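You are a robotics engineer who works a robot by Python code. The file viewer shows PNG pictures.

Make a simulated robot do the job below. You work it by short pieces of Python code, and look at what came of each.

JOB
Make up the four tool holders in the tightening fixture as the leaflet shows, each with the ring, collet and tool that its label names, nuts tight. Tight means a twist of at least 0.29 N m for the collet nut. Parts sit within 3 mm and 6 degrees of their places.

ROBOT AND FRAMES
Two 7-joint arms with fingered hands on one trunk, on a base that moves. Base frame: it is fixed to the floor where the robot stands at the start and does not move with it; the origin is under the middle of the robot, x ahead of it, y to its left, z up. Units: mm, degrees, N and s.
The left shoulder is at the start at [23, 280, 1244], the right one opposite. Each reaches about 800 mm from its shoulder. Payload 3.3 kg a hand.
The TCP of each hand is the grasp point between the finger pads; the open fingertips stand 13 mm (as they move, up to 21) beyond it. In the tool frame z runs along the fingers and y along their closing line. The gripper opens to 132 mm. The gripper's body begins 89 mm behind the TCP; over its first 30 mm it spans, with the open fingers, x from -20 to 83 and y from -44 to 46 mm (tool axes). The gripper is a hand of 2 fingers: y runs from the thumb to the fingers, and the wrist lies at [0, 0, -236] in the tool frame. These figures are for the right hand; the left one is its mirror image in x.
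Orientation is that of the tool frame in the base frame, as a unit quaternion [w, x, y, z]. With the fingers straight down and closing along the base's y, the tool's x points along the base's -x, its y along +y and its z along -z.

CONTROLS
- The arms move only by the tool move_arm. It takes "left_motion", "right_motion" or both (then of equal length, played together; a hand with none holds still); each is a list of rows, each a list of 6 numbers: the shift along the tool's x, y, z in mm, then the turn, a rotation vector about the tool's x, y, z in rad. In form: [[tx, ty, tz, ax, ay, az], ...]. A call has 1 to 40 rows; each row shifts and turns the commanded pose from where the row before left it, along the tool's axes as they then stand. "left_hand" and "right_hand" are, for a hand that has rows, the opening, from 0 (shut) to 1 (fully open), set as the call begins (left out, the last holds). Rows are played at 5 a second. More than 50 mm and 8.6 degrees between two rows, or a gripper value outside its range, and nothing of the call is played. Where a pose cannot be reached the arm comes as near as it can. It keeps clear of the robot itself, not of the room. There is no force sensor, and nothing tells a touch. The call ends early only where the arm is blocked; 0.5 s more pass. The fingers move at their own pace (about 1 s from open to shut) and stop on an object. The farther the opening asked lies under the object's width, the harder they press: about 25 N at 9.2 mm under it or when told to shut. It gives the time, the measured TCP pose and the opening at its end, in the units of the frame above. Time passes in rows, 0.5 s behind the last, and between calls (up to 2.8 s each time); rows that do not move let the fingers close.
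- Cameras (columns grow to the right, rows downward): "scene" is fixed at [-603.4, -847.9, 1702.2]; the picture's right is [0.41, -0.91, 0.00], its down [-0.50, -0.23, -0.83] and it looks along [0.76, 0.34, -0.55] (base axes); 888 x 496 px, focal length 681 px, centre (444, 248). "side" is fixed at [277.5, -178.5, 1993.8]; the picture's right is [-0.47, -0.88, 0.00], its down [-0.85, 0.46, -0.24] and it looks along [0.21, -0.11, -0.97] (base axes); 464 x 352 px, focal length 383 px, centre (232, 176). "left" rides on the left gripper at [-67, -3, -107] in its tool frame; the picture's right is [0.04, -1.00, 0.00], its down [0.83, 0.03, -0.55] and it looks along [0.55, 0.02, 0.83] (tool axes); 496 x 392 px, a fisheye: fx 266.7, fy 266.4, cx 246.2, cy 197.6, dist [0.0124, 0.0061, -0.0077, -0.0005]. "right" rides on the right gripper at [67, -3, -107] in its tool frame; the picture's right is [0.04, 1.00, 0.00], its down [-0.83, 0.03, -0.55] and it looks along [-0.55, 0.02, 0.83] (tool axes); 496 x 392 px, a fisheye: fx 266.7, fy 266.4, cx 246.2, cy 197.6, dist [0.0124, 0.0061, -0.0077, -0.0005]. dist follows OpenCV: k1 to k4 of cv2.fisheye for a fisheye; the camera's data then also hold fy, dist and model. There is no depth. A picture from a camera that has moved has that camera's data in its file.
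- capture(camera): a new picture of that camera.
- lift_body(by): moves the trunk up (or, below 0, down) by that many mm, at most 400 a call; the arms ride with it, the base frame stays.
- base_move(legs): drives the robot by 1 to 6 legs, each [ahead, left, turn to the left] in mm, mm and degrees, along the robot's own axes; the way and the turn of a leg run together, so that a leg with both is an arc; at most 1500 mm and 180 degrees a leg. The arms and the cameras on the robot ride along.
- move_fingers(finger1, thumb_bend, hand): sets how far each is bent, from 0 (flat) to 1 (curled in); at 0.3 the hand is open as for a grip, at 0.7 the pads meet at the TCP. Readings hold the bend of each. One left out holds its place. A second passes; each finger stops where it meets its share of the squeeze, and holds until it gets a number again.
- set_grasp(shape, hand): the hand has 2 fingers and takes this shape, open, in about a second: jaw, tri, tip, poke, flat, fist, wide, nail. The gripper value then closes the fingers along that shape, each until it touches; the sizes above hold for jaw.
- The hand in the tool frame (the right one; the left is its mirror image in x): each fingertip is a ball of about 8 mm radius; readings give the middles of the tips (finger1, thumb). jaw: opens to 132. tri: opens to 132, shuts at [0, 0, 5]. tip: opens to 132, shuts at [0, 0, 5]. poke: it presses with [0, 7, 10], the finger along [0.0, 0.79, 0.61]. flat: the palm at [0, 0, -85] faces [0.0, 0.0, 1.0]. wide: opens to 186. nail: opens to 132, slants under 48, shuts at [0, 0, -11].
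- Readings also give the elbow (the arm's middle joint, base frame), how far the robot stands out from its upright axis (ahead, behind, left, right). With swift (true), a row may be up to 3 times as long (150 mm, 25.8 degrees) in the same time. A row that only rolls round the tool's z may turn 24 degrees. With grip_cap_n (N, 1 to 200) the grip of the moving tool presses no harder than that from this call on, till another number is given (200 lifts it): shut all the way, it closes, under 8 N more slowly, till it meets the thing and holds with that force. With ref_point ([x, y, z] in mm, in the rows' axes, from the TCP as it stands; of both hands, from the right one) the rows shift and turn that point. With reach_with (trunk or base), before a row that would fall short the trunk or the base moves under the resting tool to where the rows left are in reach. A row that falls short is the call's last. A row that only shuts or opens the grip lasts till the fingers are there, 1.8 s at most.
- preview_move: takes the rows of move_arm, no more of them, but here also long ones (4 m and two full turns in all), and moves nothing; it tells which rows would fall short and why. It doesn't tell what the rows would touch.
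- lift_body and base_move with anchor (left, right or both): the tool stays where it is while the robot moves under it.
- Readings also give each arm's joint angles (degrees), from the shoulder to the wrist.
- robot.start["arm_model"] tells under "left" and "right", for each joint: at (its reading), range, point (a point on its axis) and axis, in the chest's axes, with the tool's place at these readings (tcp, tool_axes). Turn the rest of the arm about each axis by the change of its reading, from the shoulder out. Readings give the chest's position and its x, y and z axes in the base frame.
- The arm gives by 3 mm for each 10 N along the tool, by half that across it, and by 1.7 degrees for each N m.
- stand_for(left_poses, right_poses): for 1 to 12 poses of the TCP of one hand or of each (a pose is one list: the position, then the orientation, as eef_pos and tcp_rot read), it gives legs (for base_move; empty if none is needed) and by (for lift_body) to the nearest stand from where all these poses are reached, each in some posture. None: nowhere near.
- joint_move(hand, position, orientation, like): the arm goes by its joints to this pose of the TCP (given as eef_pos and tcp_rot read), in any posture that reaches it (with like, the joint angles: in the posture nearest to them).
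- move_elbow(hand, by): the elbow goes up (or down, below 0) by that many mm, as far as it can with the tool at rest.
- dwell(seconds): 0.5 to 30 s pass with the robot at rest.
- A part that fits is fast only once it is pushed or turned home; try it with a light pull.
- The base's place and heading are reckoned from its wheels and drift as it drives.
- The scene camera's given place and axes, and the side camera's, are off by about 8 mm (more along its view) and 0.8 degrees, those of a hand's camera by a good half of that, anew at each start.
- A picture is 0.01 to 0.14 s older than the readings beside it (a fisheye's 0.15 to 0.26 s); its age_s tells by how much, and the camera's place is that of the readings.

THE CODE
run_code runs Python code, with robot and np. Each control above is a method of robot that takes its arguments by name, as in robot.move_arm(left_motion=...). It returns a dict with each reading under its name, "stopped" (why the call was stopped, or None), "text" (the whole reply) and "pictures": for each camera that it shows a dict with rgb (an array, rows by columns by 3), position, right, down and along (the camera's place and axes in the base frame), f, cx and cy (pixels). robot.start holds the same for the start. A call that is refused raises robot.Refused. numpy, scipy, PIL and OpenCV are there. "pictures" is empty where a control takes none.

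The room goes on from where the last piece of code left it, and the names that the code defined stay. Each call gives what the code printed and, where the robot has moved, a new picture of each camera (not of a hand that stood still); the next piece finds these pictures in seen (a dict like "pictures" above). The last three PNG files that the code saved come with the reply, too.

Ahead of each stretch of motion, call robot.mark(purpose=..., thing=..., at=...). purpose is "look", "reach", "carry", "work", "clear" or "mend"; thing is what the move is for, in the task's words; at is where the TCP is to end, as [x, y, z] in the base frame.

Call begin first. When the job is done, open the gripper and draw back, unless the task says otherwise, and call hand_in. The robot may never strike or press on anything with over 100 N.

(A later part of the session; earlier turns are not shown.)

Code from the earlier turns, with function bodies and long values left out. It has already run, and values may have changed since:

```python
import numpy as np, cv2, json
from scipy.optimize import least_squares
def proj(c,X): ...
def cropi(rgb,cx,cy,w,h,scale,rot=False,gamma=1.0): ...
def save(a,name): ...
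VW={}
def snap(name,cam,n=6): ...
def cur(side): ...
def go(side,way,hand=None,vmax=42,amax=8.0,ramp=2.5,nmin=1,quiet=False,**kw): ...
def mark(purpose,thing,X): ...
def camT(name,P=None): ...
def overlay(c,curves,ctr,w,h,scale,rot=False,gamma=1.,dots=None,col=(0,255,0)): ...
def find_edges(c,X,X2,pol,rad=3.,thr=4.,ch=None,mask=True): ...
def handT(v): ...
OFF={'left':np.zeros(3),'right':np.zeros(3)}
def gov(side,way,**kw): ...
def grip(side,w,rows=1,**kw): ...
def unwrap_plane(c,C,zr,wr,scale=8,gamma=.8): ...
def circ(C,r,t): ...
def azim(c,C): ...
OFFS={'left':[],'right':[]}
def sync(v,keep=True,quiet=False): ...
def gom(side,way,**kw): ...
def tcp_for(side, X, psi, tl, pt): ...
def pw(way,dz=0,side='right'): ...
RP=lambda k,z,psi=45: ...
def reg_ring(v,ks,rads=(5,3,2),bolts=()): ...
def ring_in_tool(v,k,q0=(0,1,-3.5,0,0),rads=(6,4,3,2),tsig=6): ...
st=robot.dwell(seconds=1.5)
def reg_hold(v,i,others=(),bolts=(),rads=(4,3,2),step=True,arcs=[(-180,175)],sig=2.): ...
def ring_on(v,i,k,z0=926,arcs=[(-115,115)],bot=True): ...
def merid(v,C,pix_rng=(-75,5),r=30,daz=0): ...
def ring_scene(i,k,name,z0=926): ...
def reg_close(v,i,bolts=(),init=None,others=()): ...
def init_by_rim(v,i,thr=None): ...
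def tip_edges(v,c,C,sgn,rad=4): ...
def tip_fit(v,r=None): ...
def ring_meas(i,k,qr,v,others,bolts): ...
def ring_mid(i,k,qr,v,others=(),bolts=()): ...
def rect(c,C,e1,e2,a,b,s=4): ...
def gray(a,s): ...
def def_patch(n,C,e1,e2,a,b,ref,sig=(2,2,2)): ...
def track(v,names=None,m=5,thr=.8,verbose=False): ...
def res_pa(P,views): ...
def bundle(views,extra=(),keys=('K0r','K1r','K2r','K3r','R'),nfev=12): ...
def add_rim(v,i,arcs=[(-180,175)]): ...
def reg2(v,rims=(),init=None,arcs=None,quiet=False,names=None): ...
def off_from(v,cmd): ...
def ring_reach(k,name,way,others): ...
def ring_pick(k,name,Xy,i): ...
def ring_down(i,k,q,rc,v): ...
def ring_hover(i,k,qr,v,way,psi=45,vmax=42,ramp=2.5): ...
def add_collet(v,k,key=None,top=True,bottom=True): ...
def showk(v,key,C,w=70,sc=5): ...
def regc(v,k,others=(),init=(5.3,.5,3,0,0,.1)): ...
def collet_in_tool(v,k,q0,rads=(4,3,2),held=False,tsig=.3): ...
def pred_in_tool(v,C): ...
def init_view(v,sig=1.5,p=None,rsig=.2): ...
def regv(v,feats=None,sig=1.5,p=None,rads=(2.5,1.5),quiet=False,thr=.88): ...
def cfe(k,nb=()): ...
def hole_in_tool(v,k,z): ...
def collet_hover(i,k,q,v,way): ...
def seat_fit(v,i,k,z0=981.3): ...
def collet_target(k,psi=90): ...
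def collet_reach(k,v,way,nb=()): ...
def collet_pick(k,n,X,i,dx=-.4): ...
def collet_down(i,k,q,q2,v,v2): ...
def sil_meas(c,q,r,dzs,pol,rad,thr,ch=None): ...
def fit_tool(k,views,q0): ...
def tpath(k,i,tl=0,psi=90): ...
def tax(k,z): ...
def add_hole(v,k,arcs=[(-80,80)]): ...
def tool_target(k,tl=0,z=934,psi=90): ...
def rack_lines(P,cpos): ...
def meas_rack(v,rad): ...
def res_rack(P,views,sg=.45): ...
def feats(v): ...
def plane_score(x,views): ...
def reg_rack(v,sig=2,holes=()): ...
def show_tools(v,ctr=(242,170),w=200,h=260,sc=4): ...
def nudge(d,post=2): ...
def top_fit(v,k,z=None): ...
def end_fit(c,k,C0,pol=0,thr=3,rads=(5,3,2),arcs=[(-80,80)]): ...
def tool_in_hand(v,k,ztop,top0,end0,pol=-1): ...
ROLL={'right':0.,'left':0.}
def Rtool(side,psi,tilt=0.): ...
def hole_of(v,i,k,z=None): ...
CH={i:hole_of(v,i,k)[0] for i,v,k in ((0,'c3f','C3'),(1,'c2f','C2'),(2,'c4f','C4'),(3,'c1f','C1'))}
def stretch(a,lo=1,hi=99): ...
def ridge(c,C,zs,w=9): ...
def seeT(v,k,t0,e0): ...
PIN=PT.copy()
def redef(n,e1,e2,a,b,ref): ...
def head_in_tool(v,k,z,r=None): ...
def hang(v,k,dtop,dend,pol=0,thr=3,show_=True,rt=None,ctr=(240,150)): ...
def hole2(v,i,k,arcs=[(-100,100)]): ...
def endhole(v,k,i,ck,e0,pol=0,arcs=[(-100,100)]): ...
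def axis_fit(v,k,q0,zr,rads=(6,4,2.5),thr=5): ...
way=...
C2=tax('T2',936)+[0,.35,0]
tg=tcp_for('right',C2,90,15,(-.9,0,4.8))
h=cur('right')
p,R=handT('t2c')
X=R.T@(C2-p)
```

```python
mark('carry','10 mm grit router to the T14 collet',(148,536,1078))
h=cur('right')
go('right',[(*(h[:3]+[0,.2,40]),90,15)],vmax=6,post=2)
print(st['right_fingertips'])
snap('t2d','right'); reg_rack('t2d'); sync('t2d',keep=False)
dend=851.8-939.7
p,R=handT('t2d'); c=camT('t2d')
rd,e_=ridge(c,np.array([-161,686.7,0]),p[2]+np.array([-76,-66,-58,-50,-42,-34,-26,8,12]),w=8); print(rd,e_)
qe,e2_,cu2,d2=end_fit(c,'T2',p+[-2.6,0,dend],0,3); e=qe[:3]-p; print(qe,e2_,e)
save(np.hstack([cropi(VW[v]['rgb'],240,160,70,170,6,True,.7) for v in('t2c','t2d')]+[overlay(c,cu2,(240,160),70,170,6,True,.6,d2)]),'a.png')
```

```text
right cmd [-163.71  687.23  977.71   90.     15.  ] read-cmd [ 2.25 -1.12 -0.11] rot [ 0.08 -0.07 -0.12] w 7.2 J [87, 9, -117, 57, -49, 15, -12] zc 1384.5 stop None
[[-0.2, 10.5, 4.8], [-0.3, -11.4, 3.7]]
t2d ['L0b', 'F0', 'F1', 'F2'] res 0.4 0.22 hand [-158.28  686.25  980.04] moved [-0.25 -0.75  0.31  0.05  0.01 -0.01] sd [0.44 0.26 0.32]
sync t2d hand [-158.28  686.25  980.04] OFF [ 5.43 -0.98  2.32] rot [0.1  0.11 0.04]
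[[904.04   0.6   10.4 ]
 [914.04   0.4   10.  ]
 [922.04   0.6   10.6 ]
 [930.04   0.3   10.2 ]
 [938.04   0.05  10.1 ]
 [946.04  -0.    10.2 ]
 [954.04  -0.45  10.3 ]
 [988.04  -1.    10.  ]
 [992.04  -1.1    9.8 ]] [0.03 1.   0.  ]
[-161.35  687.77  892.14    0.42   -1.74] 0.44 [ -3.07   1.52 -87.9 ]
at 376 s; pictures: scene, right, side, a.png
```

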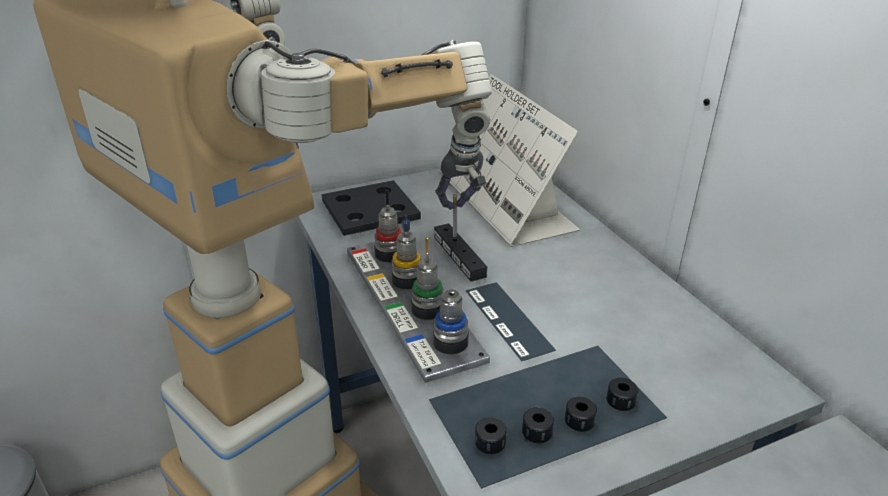

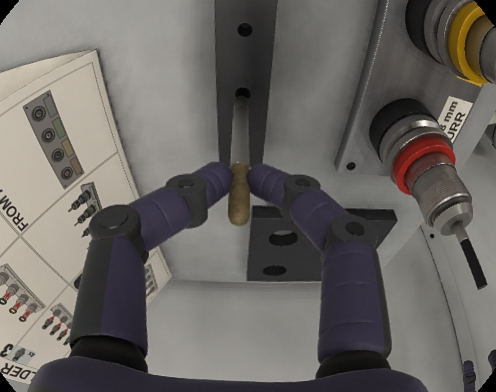

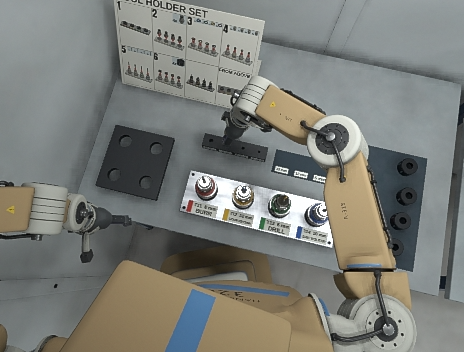

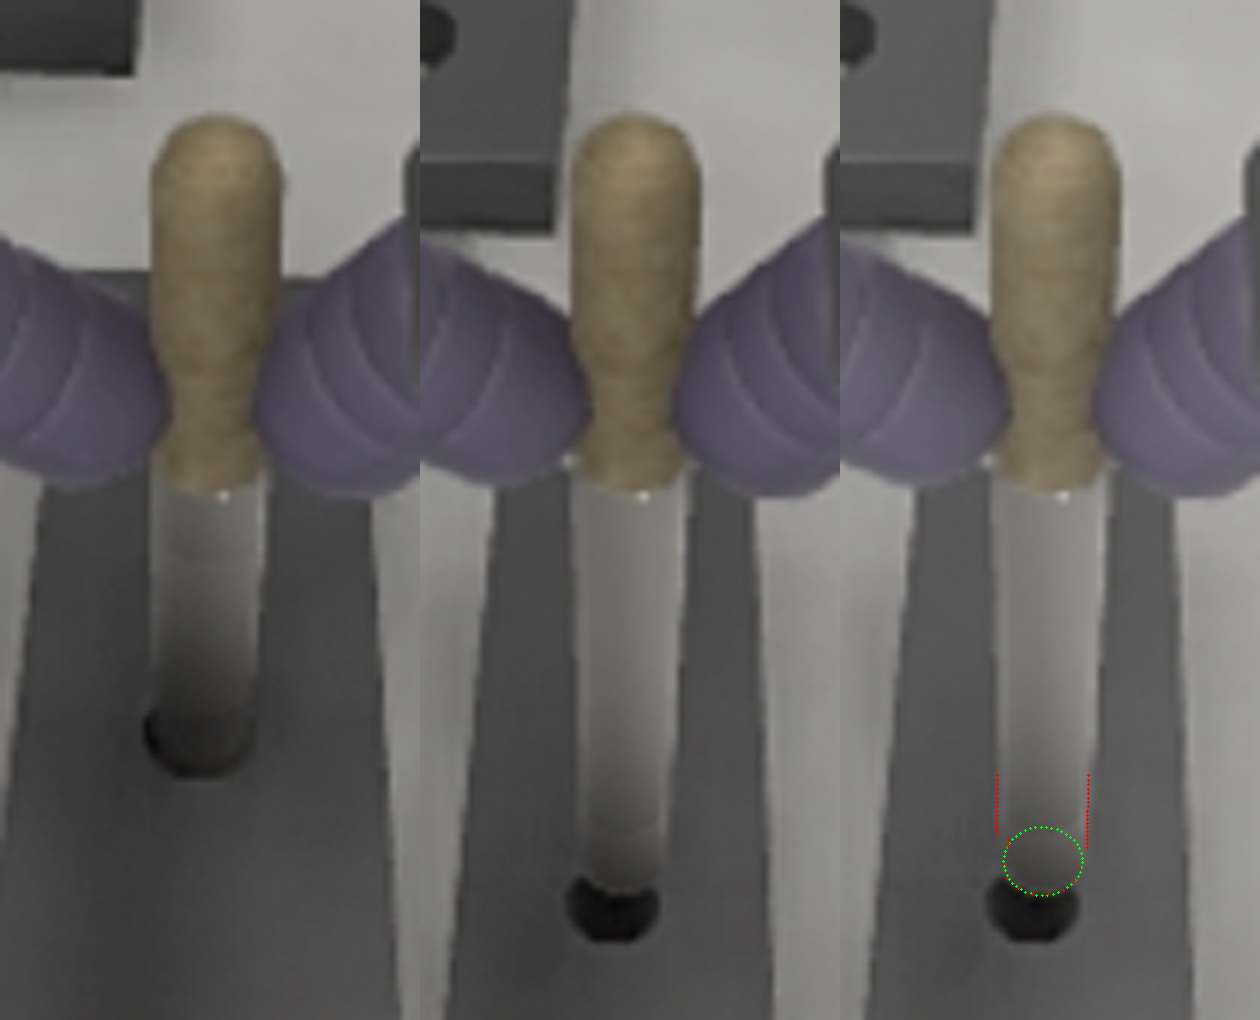

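```python
ROLL['right']=-1.2
for ps in (90,110,130,150):
    way=[(-150,684,1025,90,15),(-80,670,1070,90,15),(70,630,1086,(90+ps)/2,15),(135,565,1085,ps,15),(148.8,536.5,1076.3,ps,15),(148.8,536.5,1010,ps,15)]
    print(ps,pw(way))
print(robot.start['arm_model']['right'])
```

```text
90 every row is in reach
110 every row is in reach
130 every row is in reach
150 every row is in reach
{'at': [136.21, 10.93, -111.13, 90.01, -79.73, 44.16, 74.66], 'range': [[-66.0, 170.0], [-23.0, 147.0], [-147.0, 147.0], [2.0, 144.0], [-84.0, 84.0], [-115.0, 115.0], [-172.0, 172.0]], 'point': [[15.3, -214.4, 0.9], [15.3, -280.4, 0.9], [74.5, -297.0, 63.0], [223.3, -309.7, 204.6], [318.3, -133.7, 200.9], [366.9, -146.8, 151.1], [368.0, -146.8, 96.1]], 'axis': [[0.0, -1.0, -0.0002], [0.7244, 0.0001, -0.6894], [0.6769, -0.1897, 0.7112], [-0.6286, 0.3538, 0.6926], [0.677, -0.1895, 0.7112], [0.2646, 0.9643, 0.005], [0.0212, -0.0006, -0.9998]], 'slides': [False, False, False, False, False, False, False], 'tcp': [371.9, -146.9, -85.2], 'tool_axes': [[-0.9998, 0.0001, -0.0212], [0.0001, 1.0, -0.0006], [0.0212, -0.0006, -0.9998]]}
at 376 s; pictures: scene, side
```

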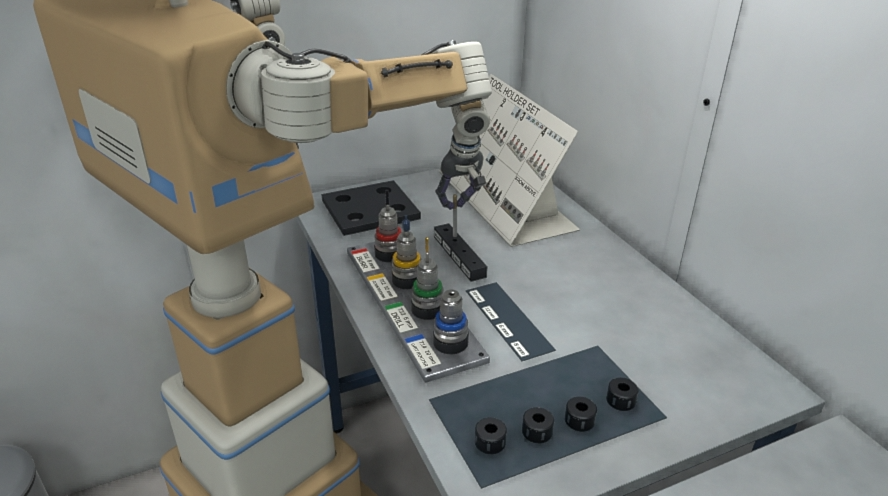

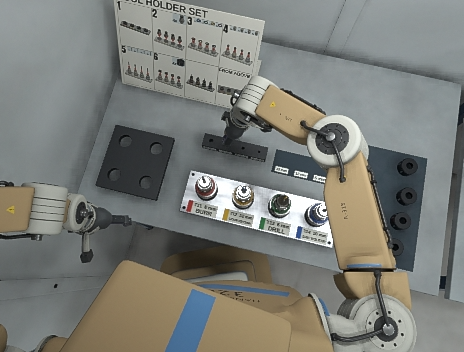

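```python
way=[(-150,684,1025,90,15),(-80,670,1070,92,15),(70,630,1086,104,15),(135,565,1085,114,15),(148.3,537.8,1076.5,115,15)]
gom('right',way,vmax=24,ramp=4,post=3)
snap('t2e','right'); regv('t2e'); sync('t2e'); print(st['right_fingertips'])
e,H=endhole('t2e','T2',3,'C1',np.array([-2.6,-1.76,dend]),pol=-1,arcs=[(-80,80)])
snap('s_t2e','scene'); VW['s_t2e']['cam']='sc'; VW['s_t2e']['stand']=0
a=unwrap_plane(camT('t2e'),CH[3],(970,1110),20,7,.7); b=unwrap_plane(camT('s_t2e'),CH[3],(970,1110),20,7,.8)
save(np.hstack([a,b]),'b.png')
```

```text
right cmd [ 143.16  539.2  1072.29  115.31   15.01] read-cmd [ 2.33 -2.07  1.11] rot [ 0.06 -0.13 -0.26] w 7.2 J [115, 77, -123, 130, -69, 9, -40] zc 1384.4 stop None
t2e ['L3a', 'L3b', 'M0', 'M1', 'M2', 'M1a', 'M1b', 'M0a', 'M0b', 'MC1', 'M2a', 'F3', 'F6'] res 0.26  hand [ 151.11  536.84 1075.41] moved from guess [ 2.7  -1.13 -0.91 -0.   -0.13 -0.12]
sync t2e hand [ 151.11  536.84 1075.41] OFF [ 7.95 -2.36  3.12] rot [ 0.05 -0.03 -0.06]
[[-0.2, 10.5, 4.8], [-0.3, -11.4, 3.7]]
hole [145.57 536.17 981.38] 0.12
end [148.32 535.73 987.51] 0.25 rel [ -2.79  -1.11 -87.9 ] end - hole [ 2.75 -0.44  6.12] vs CH [ 2.65 -0.32  6.12]
at 382 s; pictures: scene, right, side, a.png, b.png
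```

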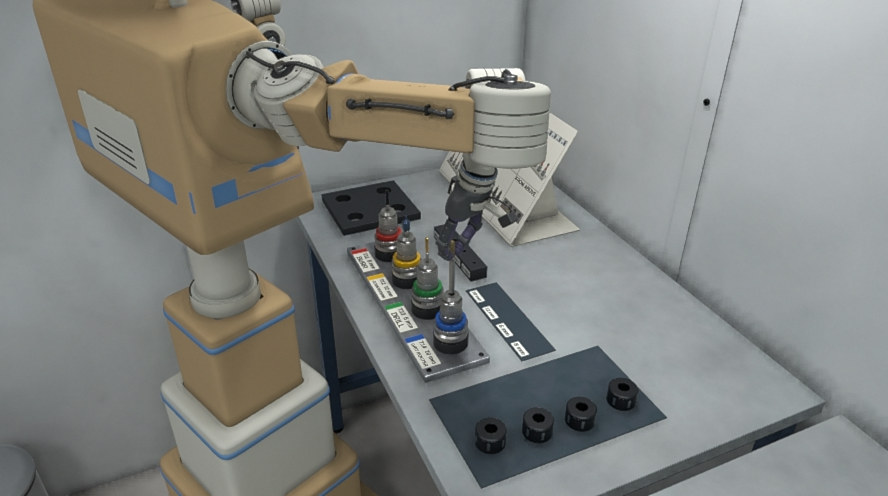

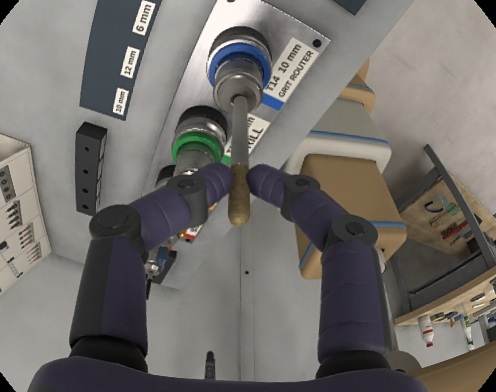

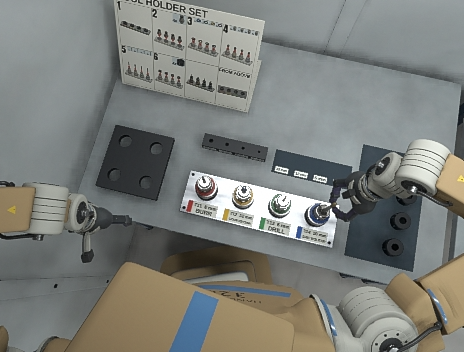

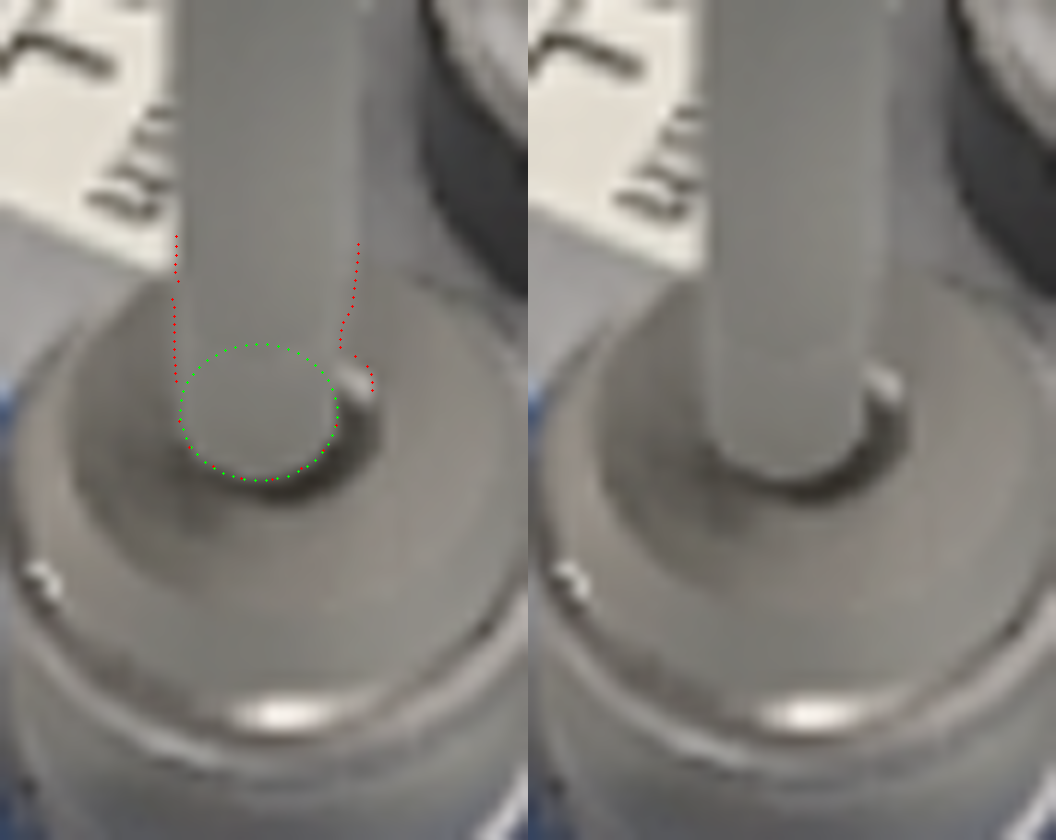

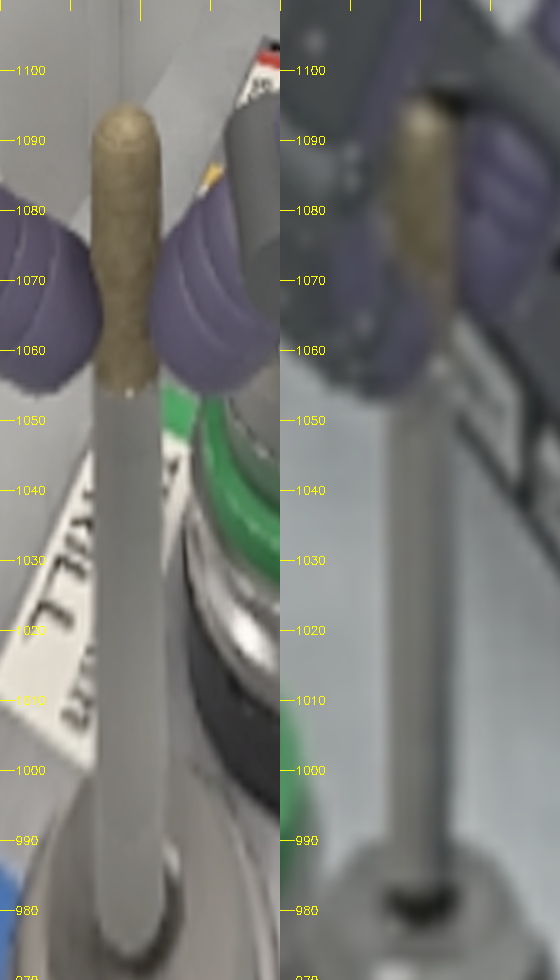

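```python
mark('work','10 mm grit router into the T14 collet',(148,537,1013))
h=cur('right')
go('right',[(*(h[:3]+[-2.8,.4,-3]),115,15)],vmax=2,post=3)
snap('t2f','right'); regv('t2f'); sync('t2f',keep=False)
e,H=endhole('t2f','T2',3,'C1',e,pol=-1,arcs=[(-80,80)])
```

```text
right cmd [ 140.36  539.6  1069.29  115.31   15.01] read-cmd [ 2.19 -1.76  2.01] rot [ 0.06 -0.13 -0.26] w 7.2 J [114, 76, -123, 130, -68, 8, -40] zc 1384.4 stop None
t2f ['L3b', 'M0', 'M1', 'M2', 'M1a', 'M1b', 'M0a', 'M0b', 'MC1', 'M2a', 'F3', 'F6'] res 0.28  hand [ 146.67  537.85 1072.8 ] moved from guess [-1.69  0.52  0.48 -0.03 -0.07 -0.1 ]
sync t2f hand [ 146.67  537.85 1072.8 ] OFF [ 6.31 -1.74  3.52] rot [ 0.02  0.03 -0.05]
hole [145.89 536.32 981.38] 0.25
end [143.85 536.43 984.9 ] 0.35 rel [ -2.82  -1.43 -87.9 ] end - hole [-2.04  0.1   3.52] vs CH [-1.82  0.38  3.52]
at 383 s; pictures: scene, side, a.png
```

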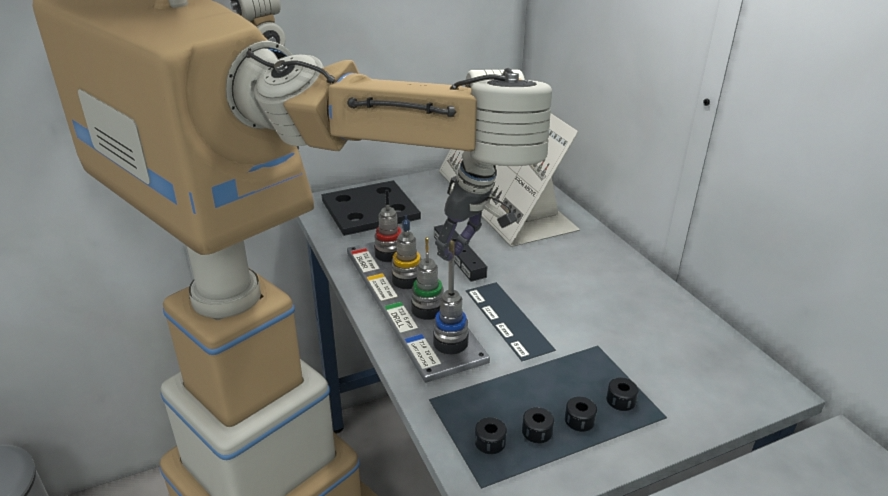

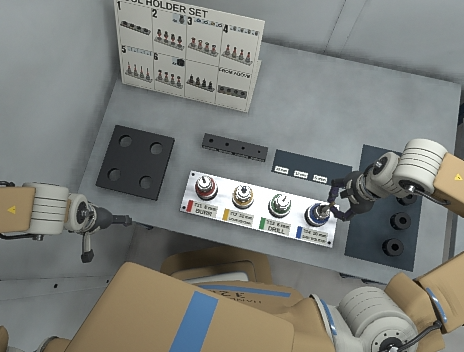

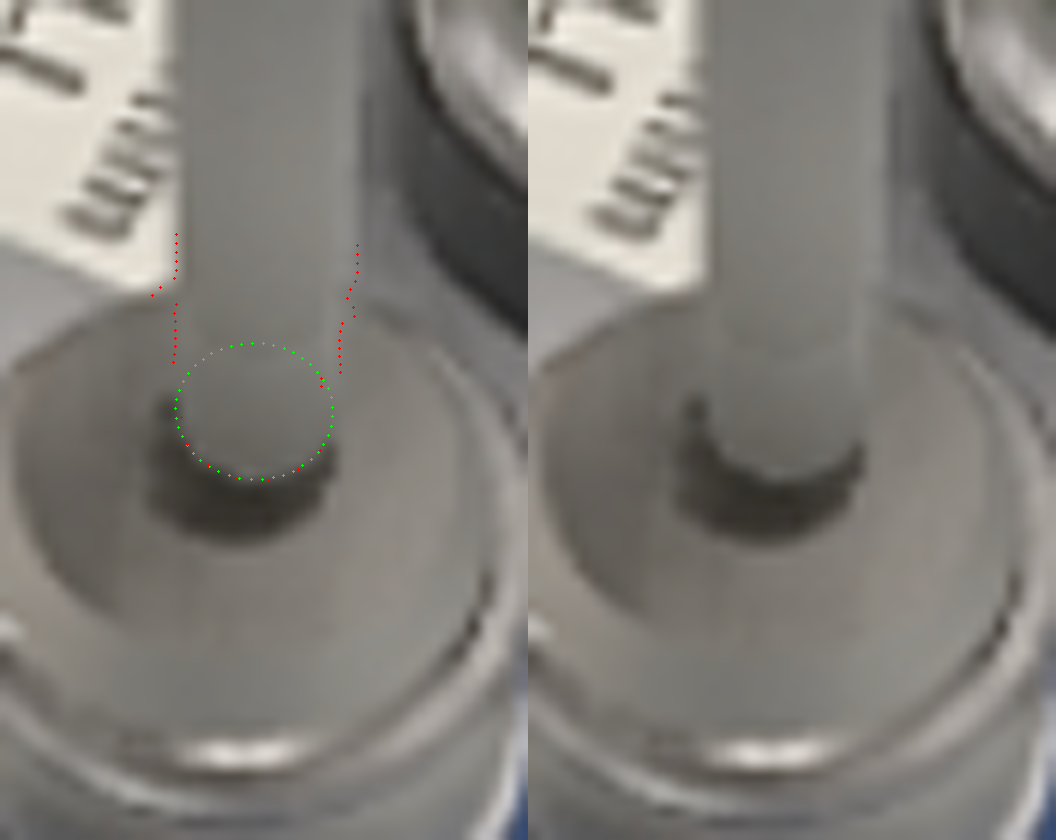

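```python
h=cur('right')
go('right',[(*(h[:3]+[1.6,-.1,-1]),115,15)],vmax=1,post=3)
snap('t2g','right'); regv('t2g'); sync('t2g',keep=False)
e,H=endhole('t2g','T2',3,'C1',e,pol=-1,arcs=[(-80,80)])
```

```text
right cmd [ 141.96  539.5  1068.29  115.31   15.01] read-cmd [ 1.35 -2.05  0.01] rot [ 0.06 -0.13 -0.26] w 7.2 J [114, 76, -124, 130, -68, 8, -40] zc 1384.4 stop None
t2g ['L3b', 'M0', 'M1', 'M2', 'M1a', 'M1b', 'M0a', 'M0b', 'MC1', 'M2a', 'F3', 'F6'] res 0.33  hand [ 147.57  537.91 1071.32] moved from guess [-0.76  0.08 -0.39 -0.03 -0.08 -0.08]
sync t2g hand [ 147.57  537.91 1071.32] OFF [ 5.61 -1.59  3.03] rot [ 0.02  0.02 -0.03]
hole [145.96 536.22 981.38] 0.23
end [144.68 536.53 983.42] 0.27 rel [ -2.89  -1.38 -87.9 ] end - hole [-1.29  0.31  2.04] vs CH [-0.99  0.49  2.04]
at 385 s; pictures: scene, side, a.png
```

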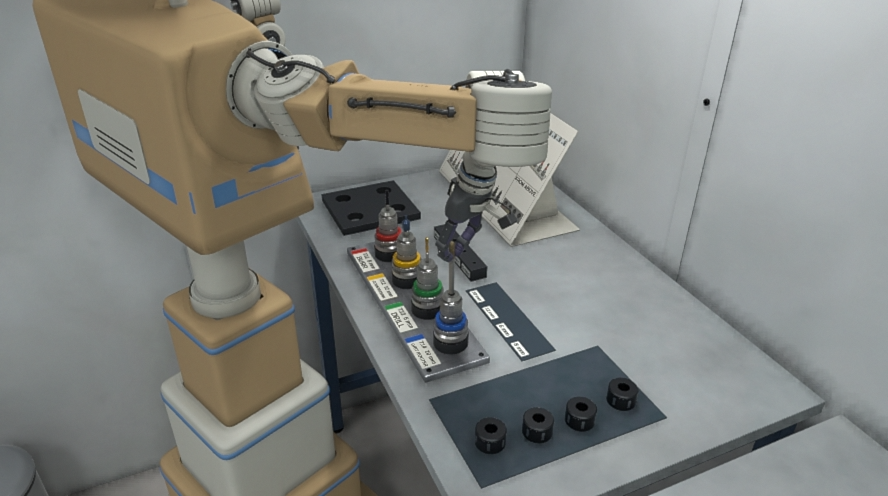

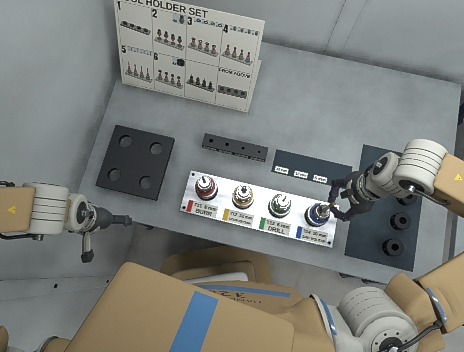

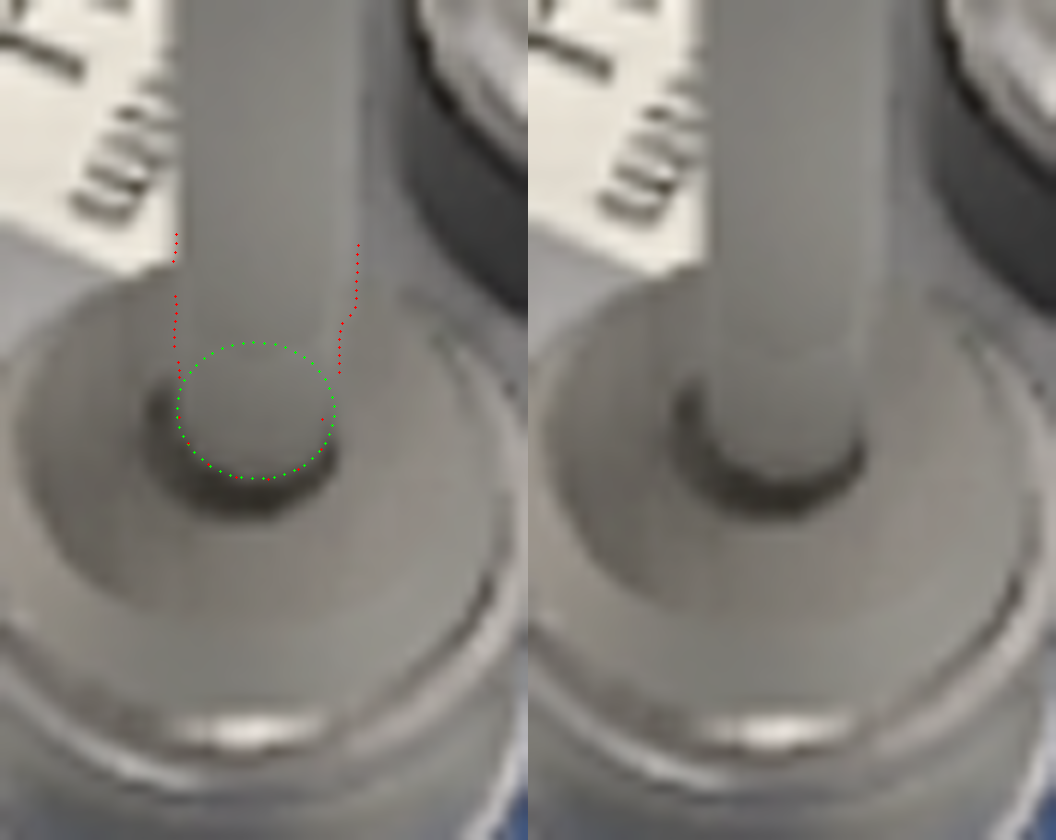

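```python
h=cur('right')
go('right',[(*(h[:3]+[.8,-.3,-.7]),115,15),(*(h[:3]+[.8,-.3,-9]),115,15)],vmax=1.8,post=1)
snap('t2h','right'); regv('t2h'); sync('t2h',keep=False)
save(np.hstack([cropi(VW[v]['rgb'],240,155,70,170,6,True,.7) for v in('t2g','t2h')]),'a.png')
```

```text
right cmd [ 142.76  539.2  1059.29  115.31   15.01] read-cmd [ 3.02 -1.95  1.21] rot [ 0.06 -0.13 -0.26] w 7.2 J [112, 76, -124, 129, -67, 7, -41] zc 1384.4 stop None
t2h ['L3b', 'M0', 'M1', 'M2', 'M1a', 'M1b', 'M0a', 'M0b', 'MC1', 'M2a', 'F6'] res 0.37  hand [ 149.24  536.9  1062.59] moved from guess [ 0.83 -0.86  0.38  0.02 -0.07 -0.09]
sync t2h hand [ 149.24  536.9  1062.59] OFF [ 6.48 -2.29  3.3 ] rot [ 0.07  0.03 -0.04]
at 386 s; pictures: scene, right, side, a.png
```

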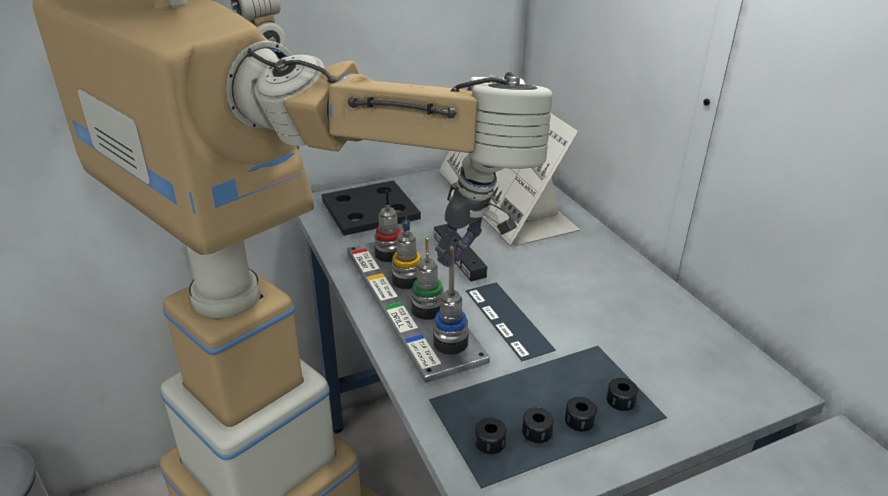

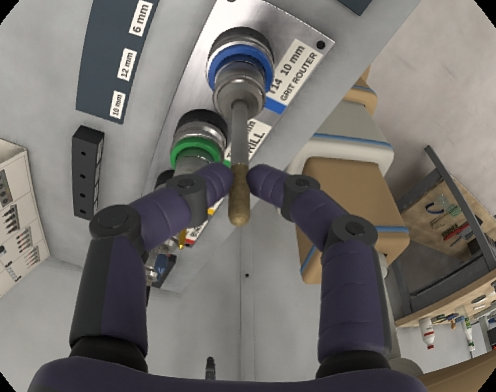

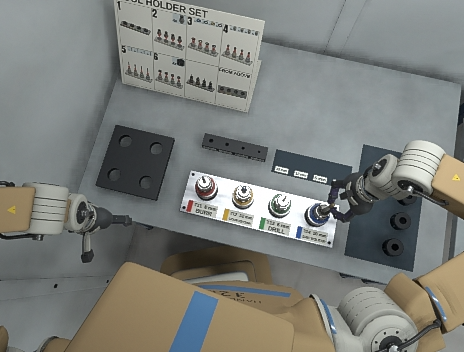

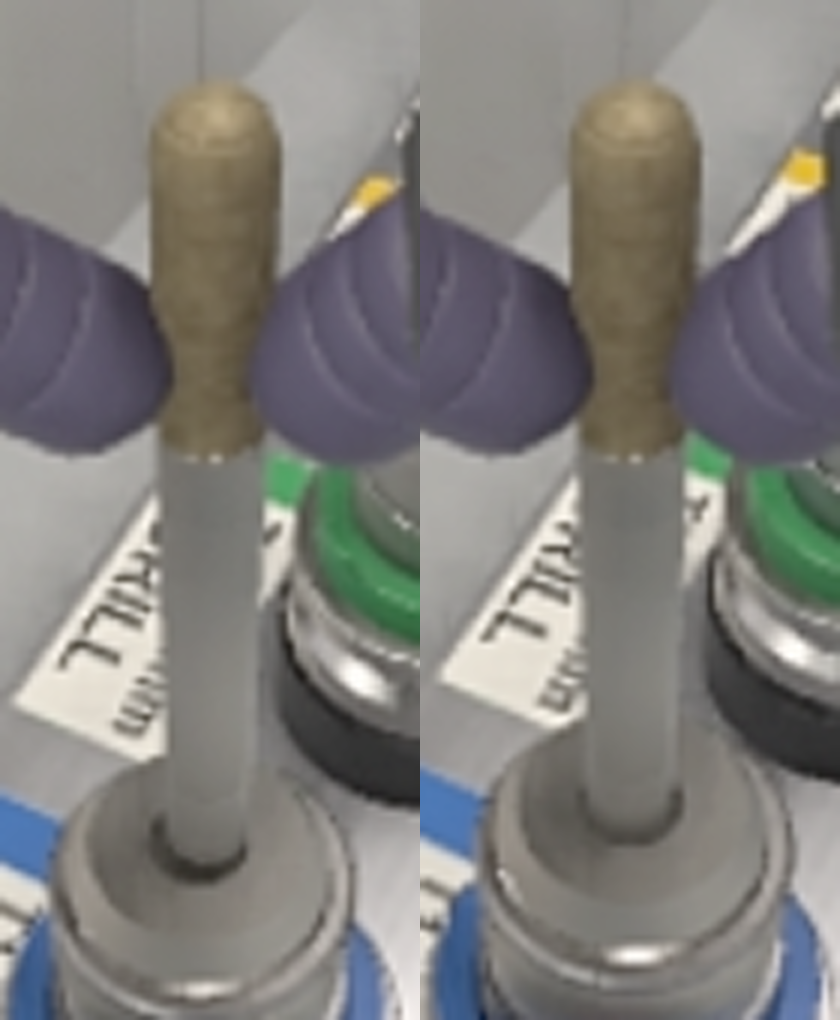

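```python
h=cur('right')
go('right',[(*(h[:3]+[-.4,.3,-43]),115,15),(*(h[:3]+[-.4,.3,-51]),115,15)],vmax=7,ramp=4,post=2)
snap('t2i','right'); regv('t2i'); sync('t2i',keep=False)
save(np.hstack([cropi(VW[v]['rgb'],240,165,70,170,6,True,.7) for v in('t2h','t2i')]),'a.png')
save(unwrap_plane(camT('t2i'),np.array([145.4,536,0]),(970,1050),20,9,.7),'b.png')
```

```text
right cmd [ 142.36  539.5  1008.29  115.31   15.01] read-cmd [ 1.47 -1.72  0.11] rot [-0.03 -0.09 -0.09] w 6.8 J [102, 74, -126, 125, -58, 1, -46] zc 1381.2 stop None
t2i ['L3b', 'M0', 'M1', 'M2', 'M1a', 'M1b', 'M0a', 'M0b', 'MC1', 'M2a', 'M2b', 'F6'] res 0.41  hand [ 148.15  537.24 1011.23] moved from guess [-0.72 -0.11 -0.27  0.03 -0.05 -0.07]
sync t2i hand [ 148.15  537.24 1011.23] OFF [ 5.79 -2.26  2.94] rot [ 0.08  0.05 -0.02]
at 389 s; pictures: scene, right, side, a.png, b.png
```

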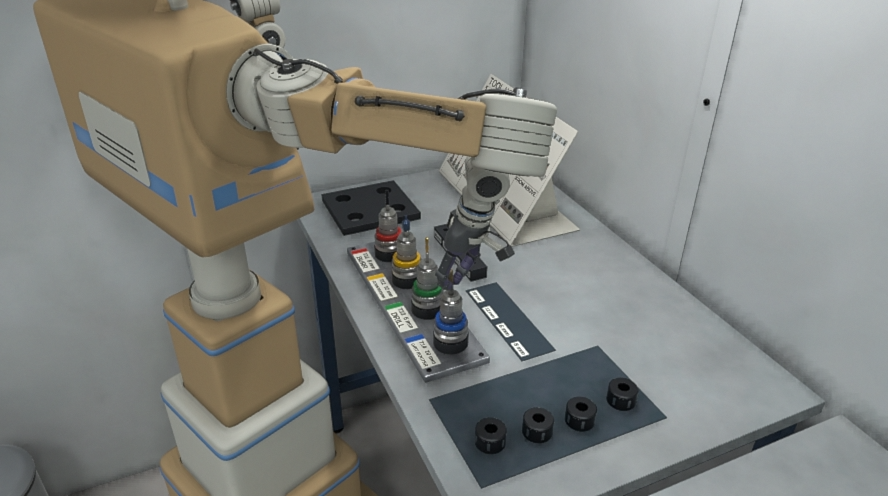

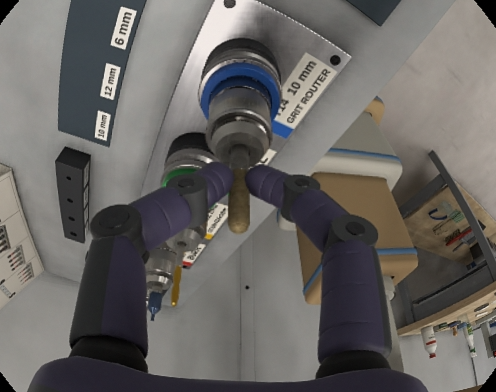

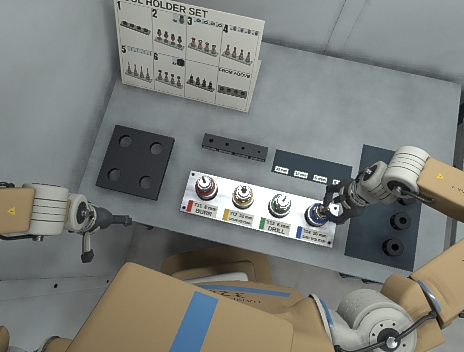

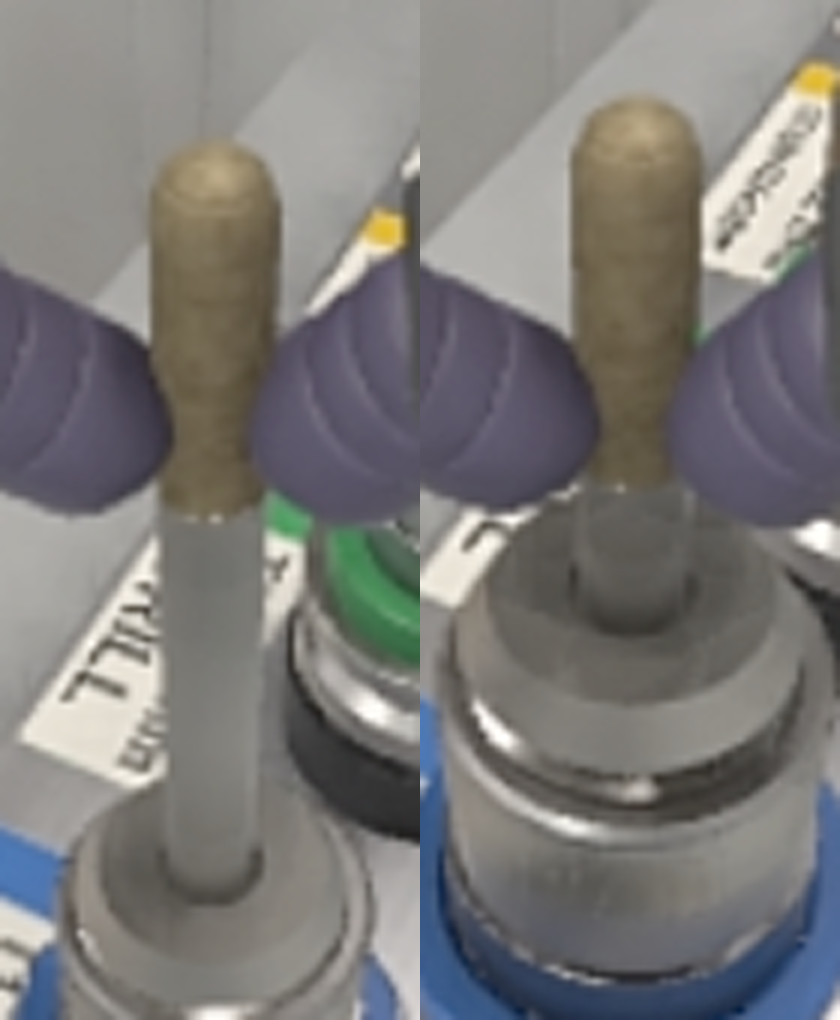

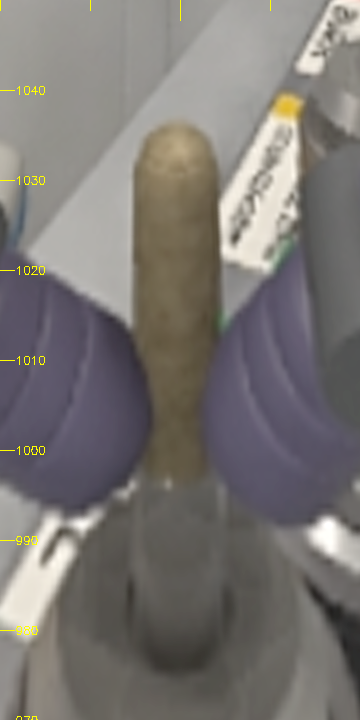

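```python
r0=ROLL['right']; ROLL['right']=0
for ps in (140,160,180):
    way=[(148,537,1040,115,15),(165,545,1062,117,14),(290,590,1020,(ps+115)/2,6),(370,520,945,ps,0),(378,499,915,ps,0),(378,499,880,ps,0)]
    print(ps,pw(way))
print(robot.preview_move(right_motion=[[0,0,-10,0,0,0]])['text'])
ROLL['right']=r0
s=snap('s_n','scene'); save(cropi(s['rgb'],560,415,220,110,5,False,.6),'a.png')
```

```text
140 every row is in reach
160 every row is in reach
180 every row is in reach
every row is in reach
right fingertips at the last pose, as now bent (base frame): [[295.0, -469.0, 1014.0], [314.0, -475.0, 1014.0]]
at 389 s; pictures: scene, side, a.png
```

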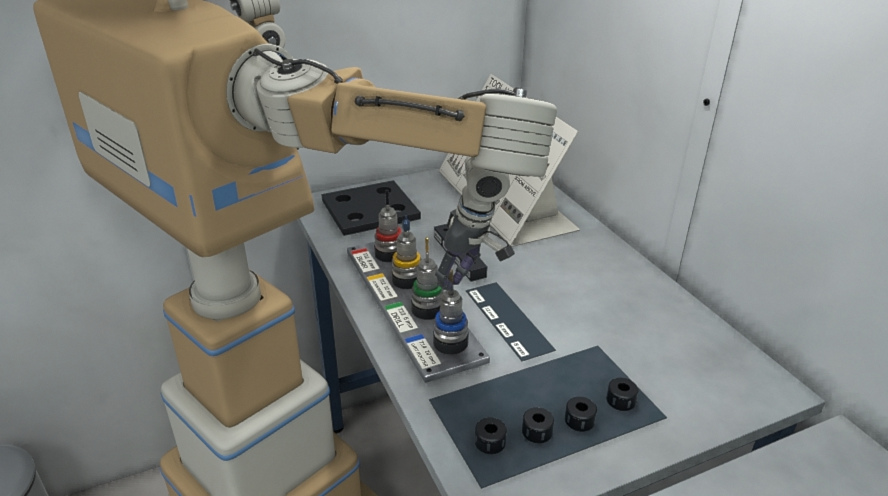

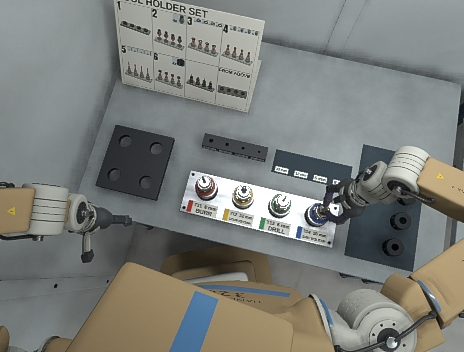

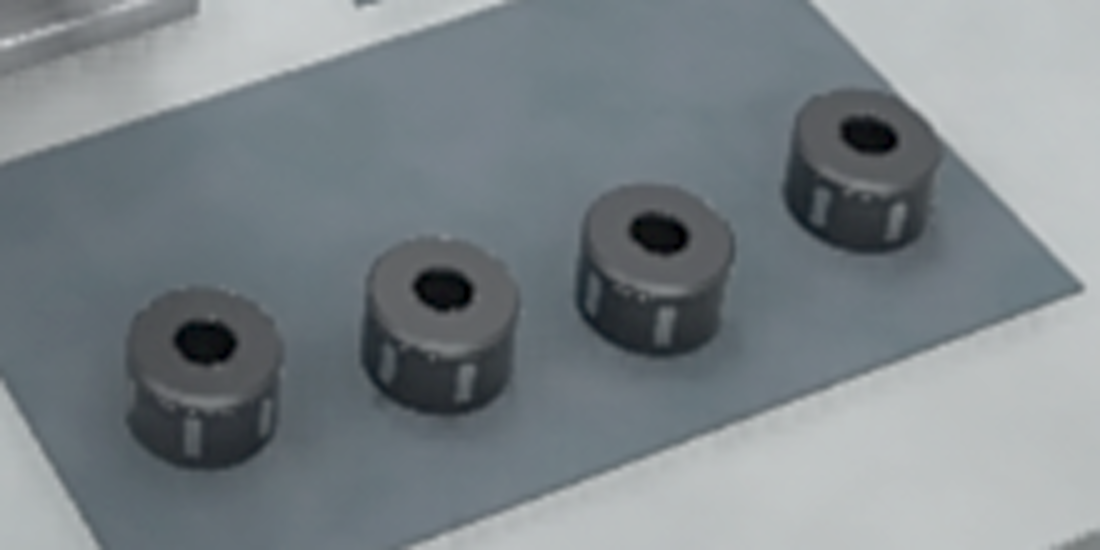

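```python
OFFS['right'].append((np.array([148.,537,1011]),np.array([5.8,-2.2,3.0])))
mark('clear','10 mm grit router',(150,538,1060))
grip('right',76,rows=2,quiet=True,grip_cap_n=200)
ROLL['right']=0
NUT={1:np.array([388.,749,886]),2:np.array([397.,658,886]),3:np.array([390.,580,886]),4:np.array([378.,499,886])}
mark('reach','collet nut',(378,499,880))
way=[(148,537,1040,115,15),(165,545,1062,117,14),(290,585,1020,128,6),(370,520,955,140,0),(378,499,918,140,0)]
gom('right',way,vmax=40,post=3)
v='n4a'; snap(v,'right'); init_view(v)
save(cropi(VW[v]['rgb'],240,140,200,200,5,True,.55),'a.png')
```

```text
right cmd [372.74 500.97 913.95 140.     0.  ] read-cmd [ 0.86 -1.35  0.45] rot [ 0.01 -0.34 -0.1 ] w 76.1 J [81, 99, -130, 108, -43, -12, -114] zc 1385.1 stop None
at 394 s; pictures: scene, right, side, a.png
```

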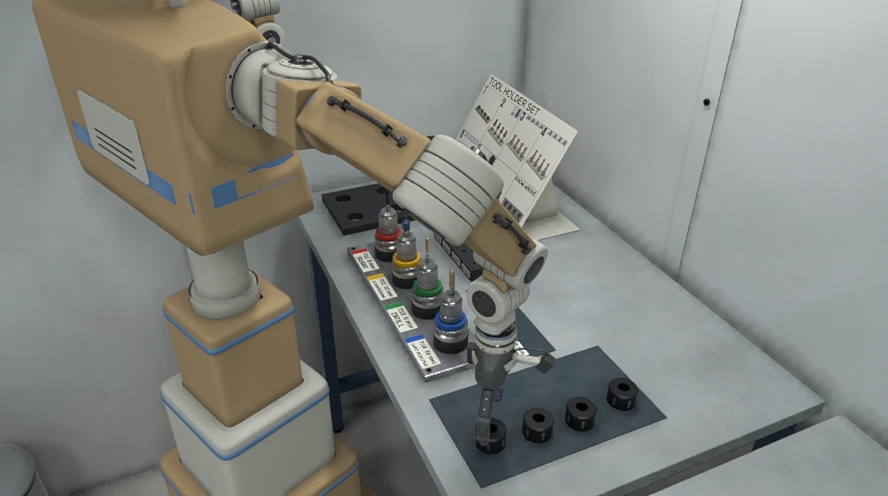

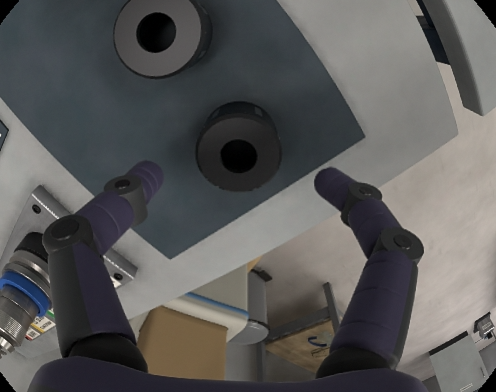

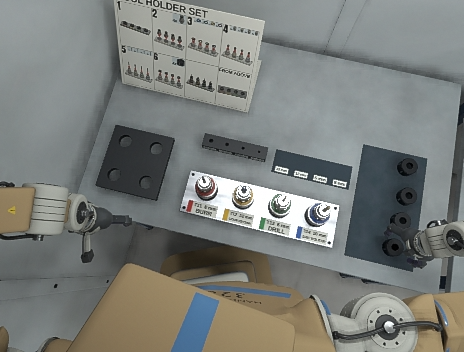

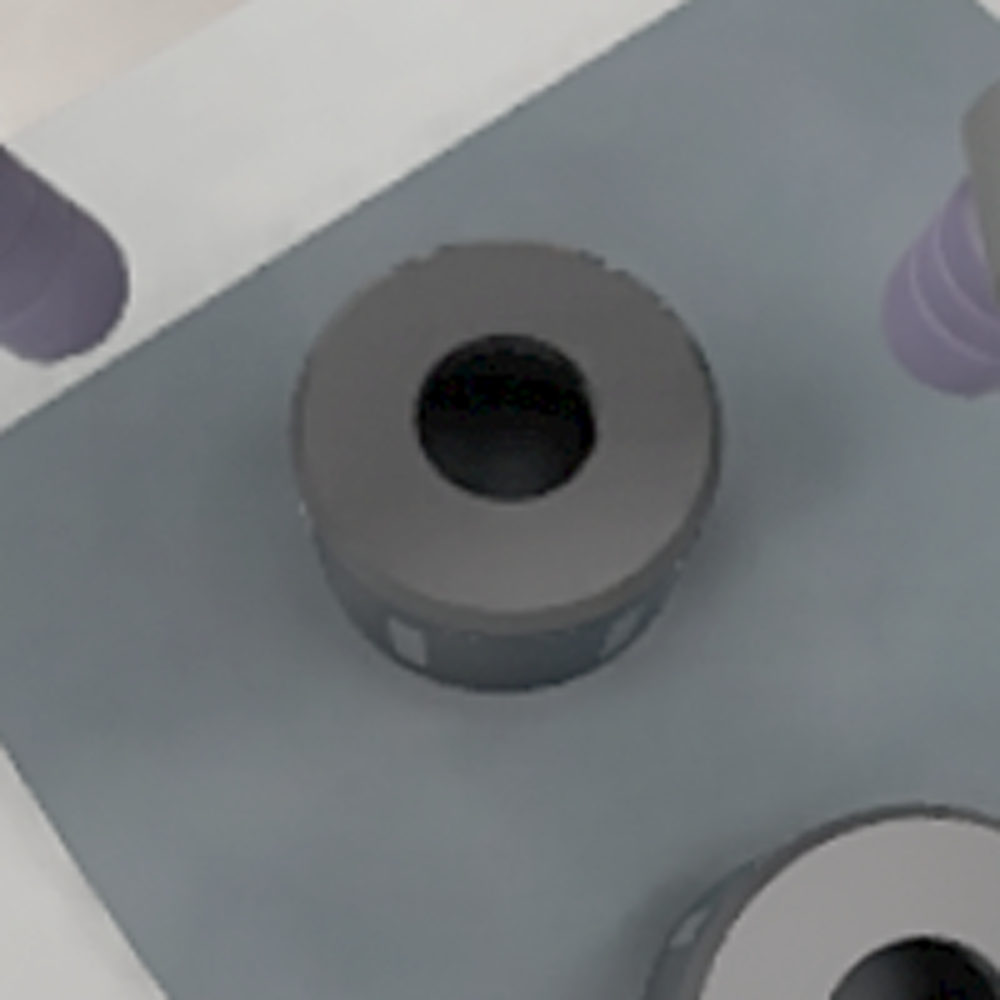

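```python
c=camT('n4a'); print(handT('n4a')[0])
def circ_fit(c,C0,r0,arcs,pol,thr=4,rads=(6,4,2.5),free_r=True,sg=.35):
    C=np.array(C0,float); r=r0
    for rad in rads:
        az=azim(c,C); T=[];Pp=[];N=[]
        stp=np.degrees(2.2/(r/np.linalg.norm(c['position']-C)*c['f']))
        for a,b in arcs:
            t=az+np.linspace(a,b,max(3,int((b-a)/stp))); ok,p,n=find_edges(c,circ(C,r,t),circ(C,r+.3,t),pol,rad,thr); T.append(t[ok]);Pp.append(p[ok]);N.append(n[ok])
        T,Pp,N=map(np.concatenate,(T,Pp,N))
        f=lambda x:np.r_[((proj(c,circ(np.r_[x[:2],C[2]],x[2],T))-Pp)*N).sum(1)/sg,(x[2]-r0)/(3 if free_r else .001)]
        s=least_squares(f,np.r_[C[:2],r],loss='soft_l1'); C[:2]=s.x[:2]; r=s.x[2]
    return C,r,round(float(np.median(np.abs(s.fun))*sg),2),Pp
def back(c,px,z):
    f=lambda x:proj(c,np.r_[x,z])[0]-px
    return np.r_[least_squares(f,c['position'][:2]).x,z]
cg=lambda c,g=.55:dict(c,rgb=(255*(c['rgb']/255.)**g).astype(np.uint8))
c2=cg(c); dots=[];cu=[]
for px in ((238.5,156),(156,32)):
    C0=back(c,np.array(px),886); C,r,e_,d=circ_fit(c2,C0,10,[(-180,175)],1); print('hole',C,r,e_); dots.append(d); cu.append(circ(C,r,np.arange(0,360,10)))
    if px[1]>100:
        B,rb,e_,d=circ_fit(c2,np.r_[C[:2],855.5],25,[(-65,65)],1); print('bottom',B,rb,e_); dots.append(d); cu.append(circ(B,rb,np.arange(0,360,10)))
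        B,rb,e_,d=circ_fit(c2,np.r_[C[:2],884.5],25,[(-120,-75),(75,120)],1); print('side',B,rb,e_); dots.append(d); cu.append(circ(B,rb,np.arange(0,360,10)))
        B,rb,e_,d=circ_fit(c2,np.r_[C[:2],886],23.5,[(-50,50)],-1,3,(3,2)); print('top face',B,rb,e_); dots.append(d)
    else:
        B,rb,e_,d=circ_fit(c2,np.r_[C[:2],886],23.5,[(-180,175)],-1,8,(4,2)); print('top face',B,rb,e_); dots.append(d)
save(overlay(c,cu,(205,105),220,210,5,True,.55,np.concatenate(dots)),'a.png')
```

```text
[378. 499. 918.]
hole [377.08 499.57 886.  ] 10.459660110558803 0.17
bottom [376.97 499.91 855.5 ] 25.280635023133357 0.06
side [377.03 499.66 884.5 ] 25.17376815504053 0.11
top face [376.88 499.48 886.  ] 23.536673106937805 0.1
hole [388.47 581.33 886.  ] 10.658231667095379 0.1
top face [388.41 581.38 886.  ] 23.473592956139875 0.07
at 394 s; pictures: a.png
```

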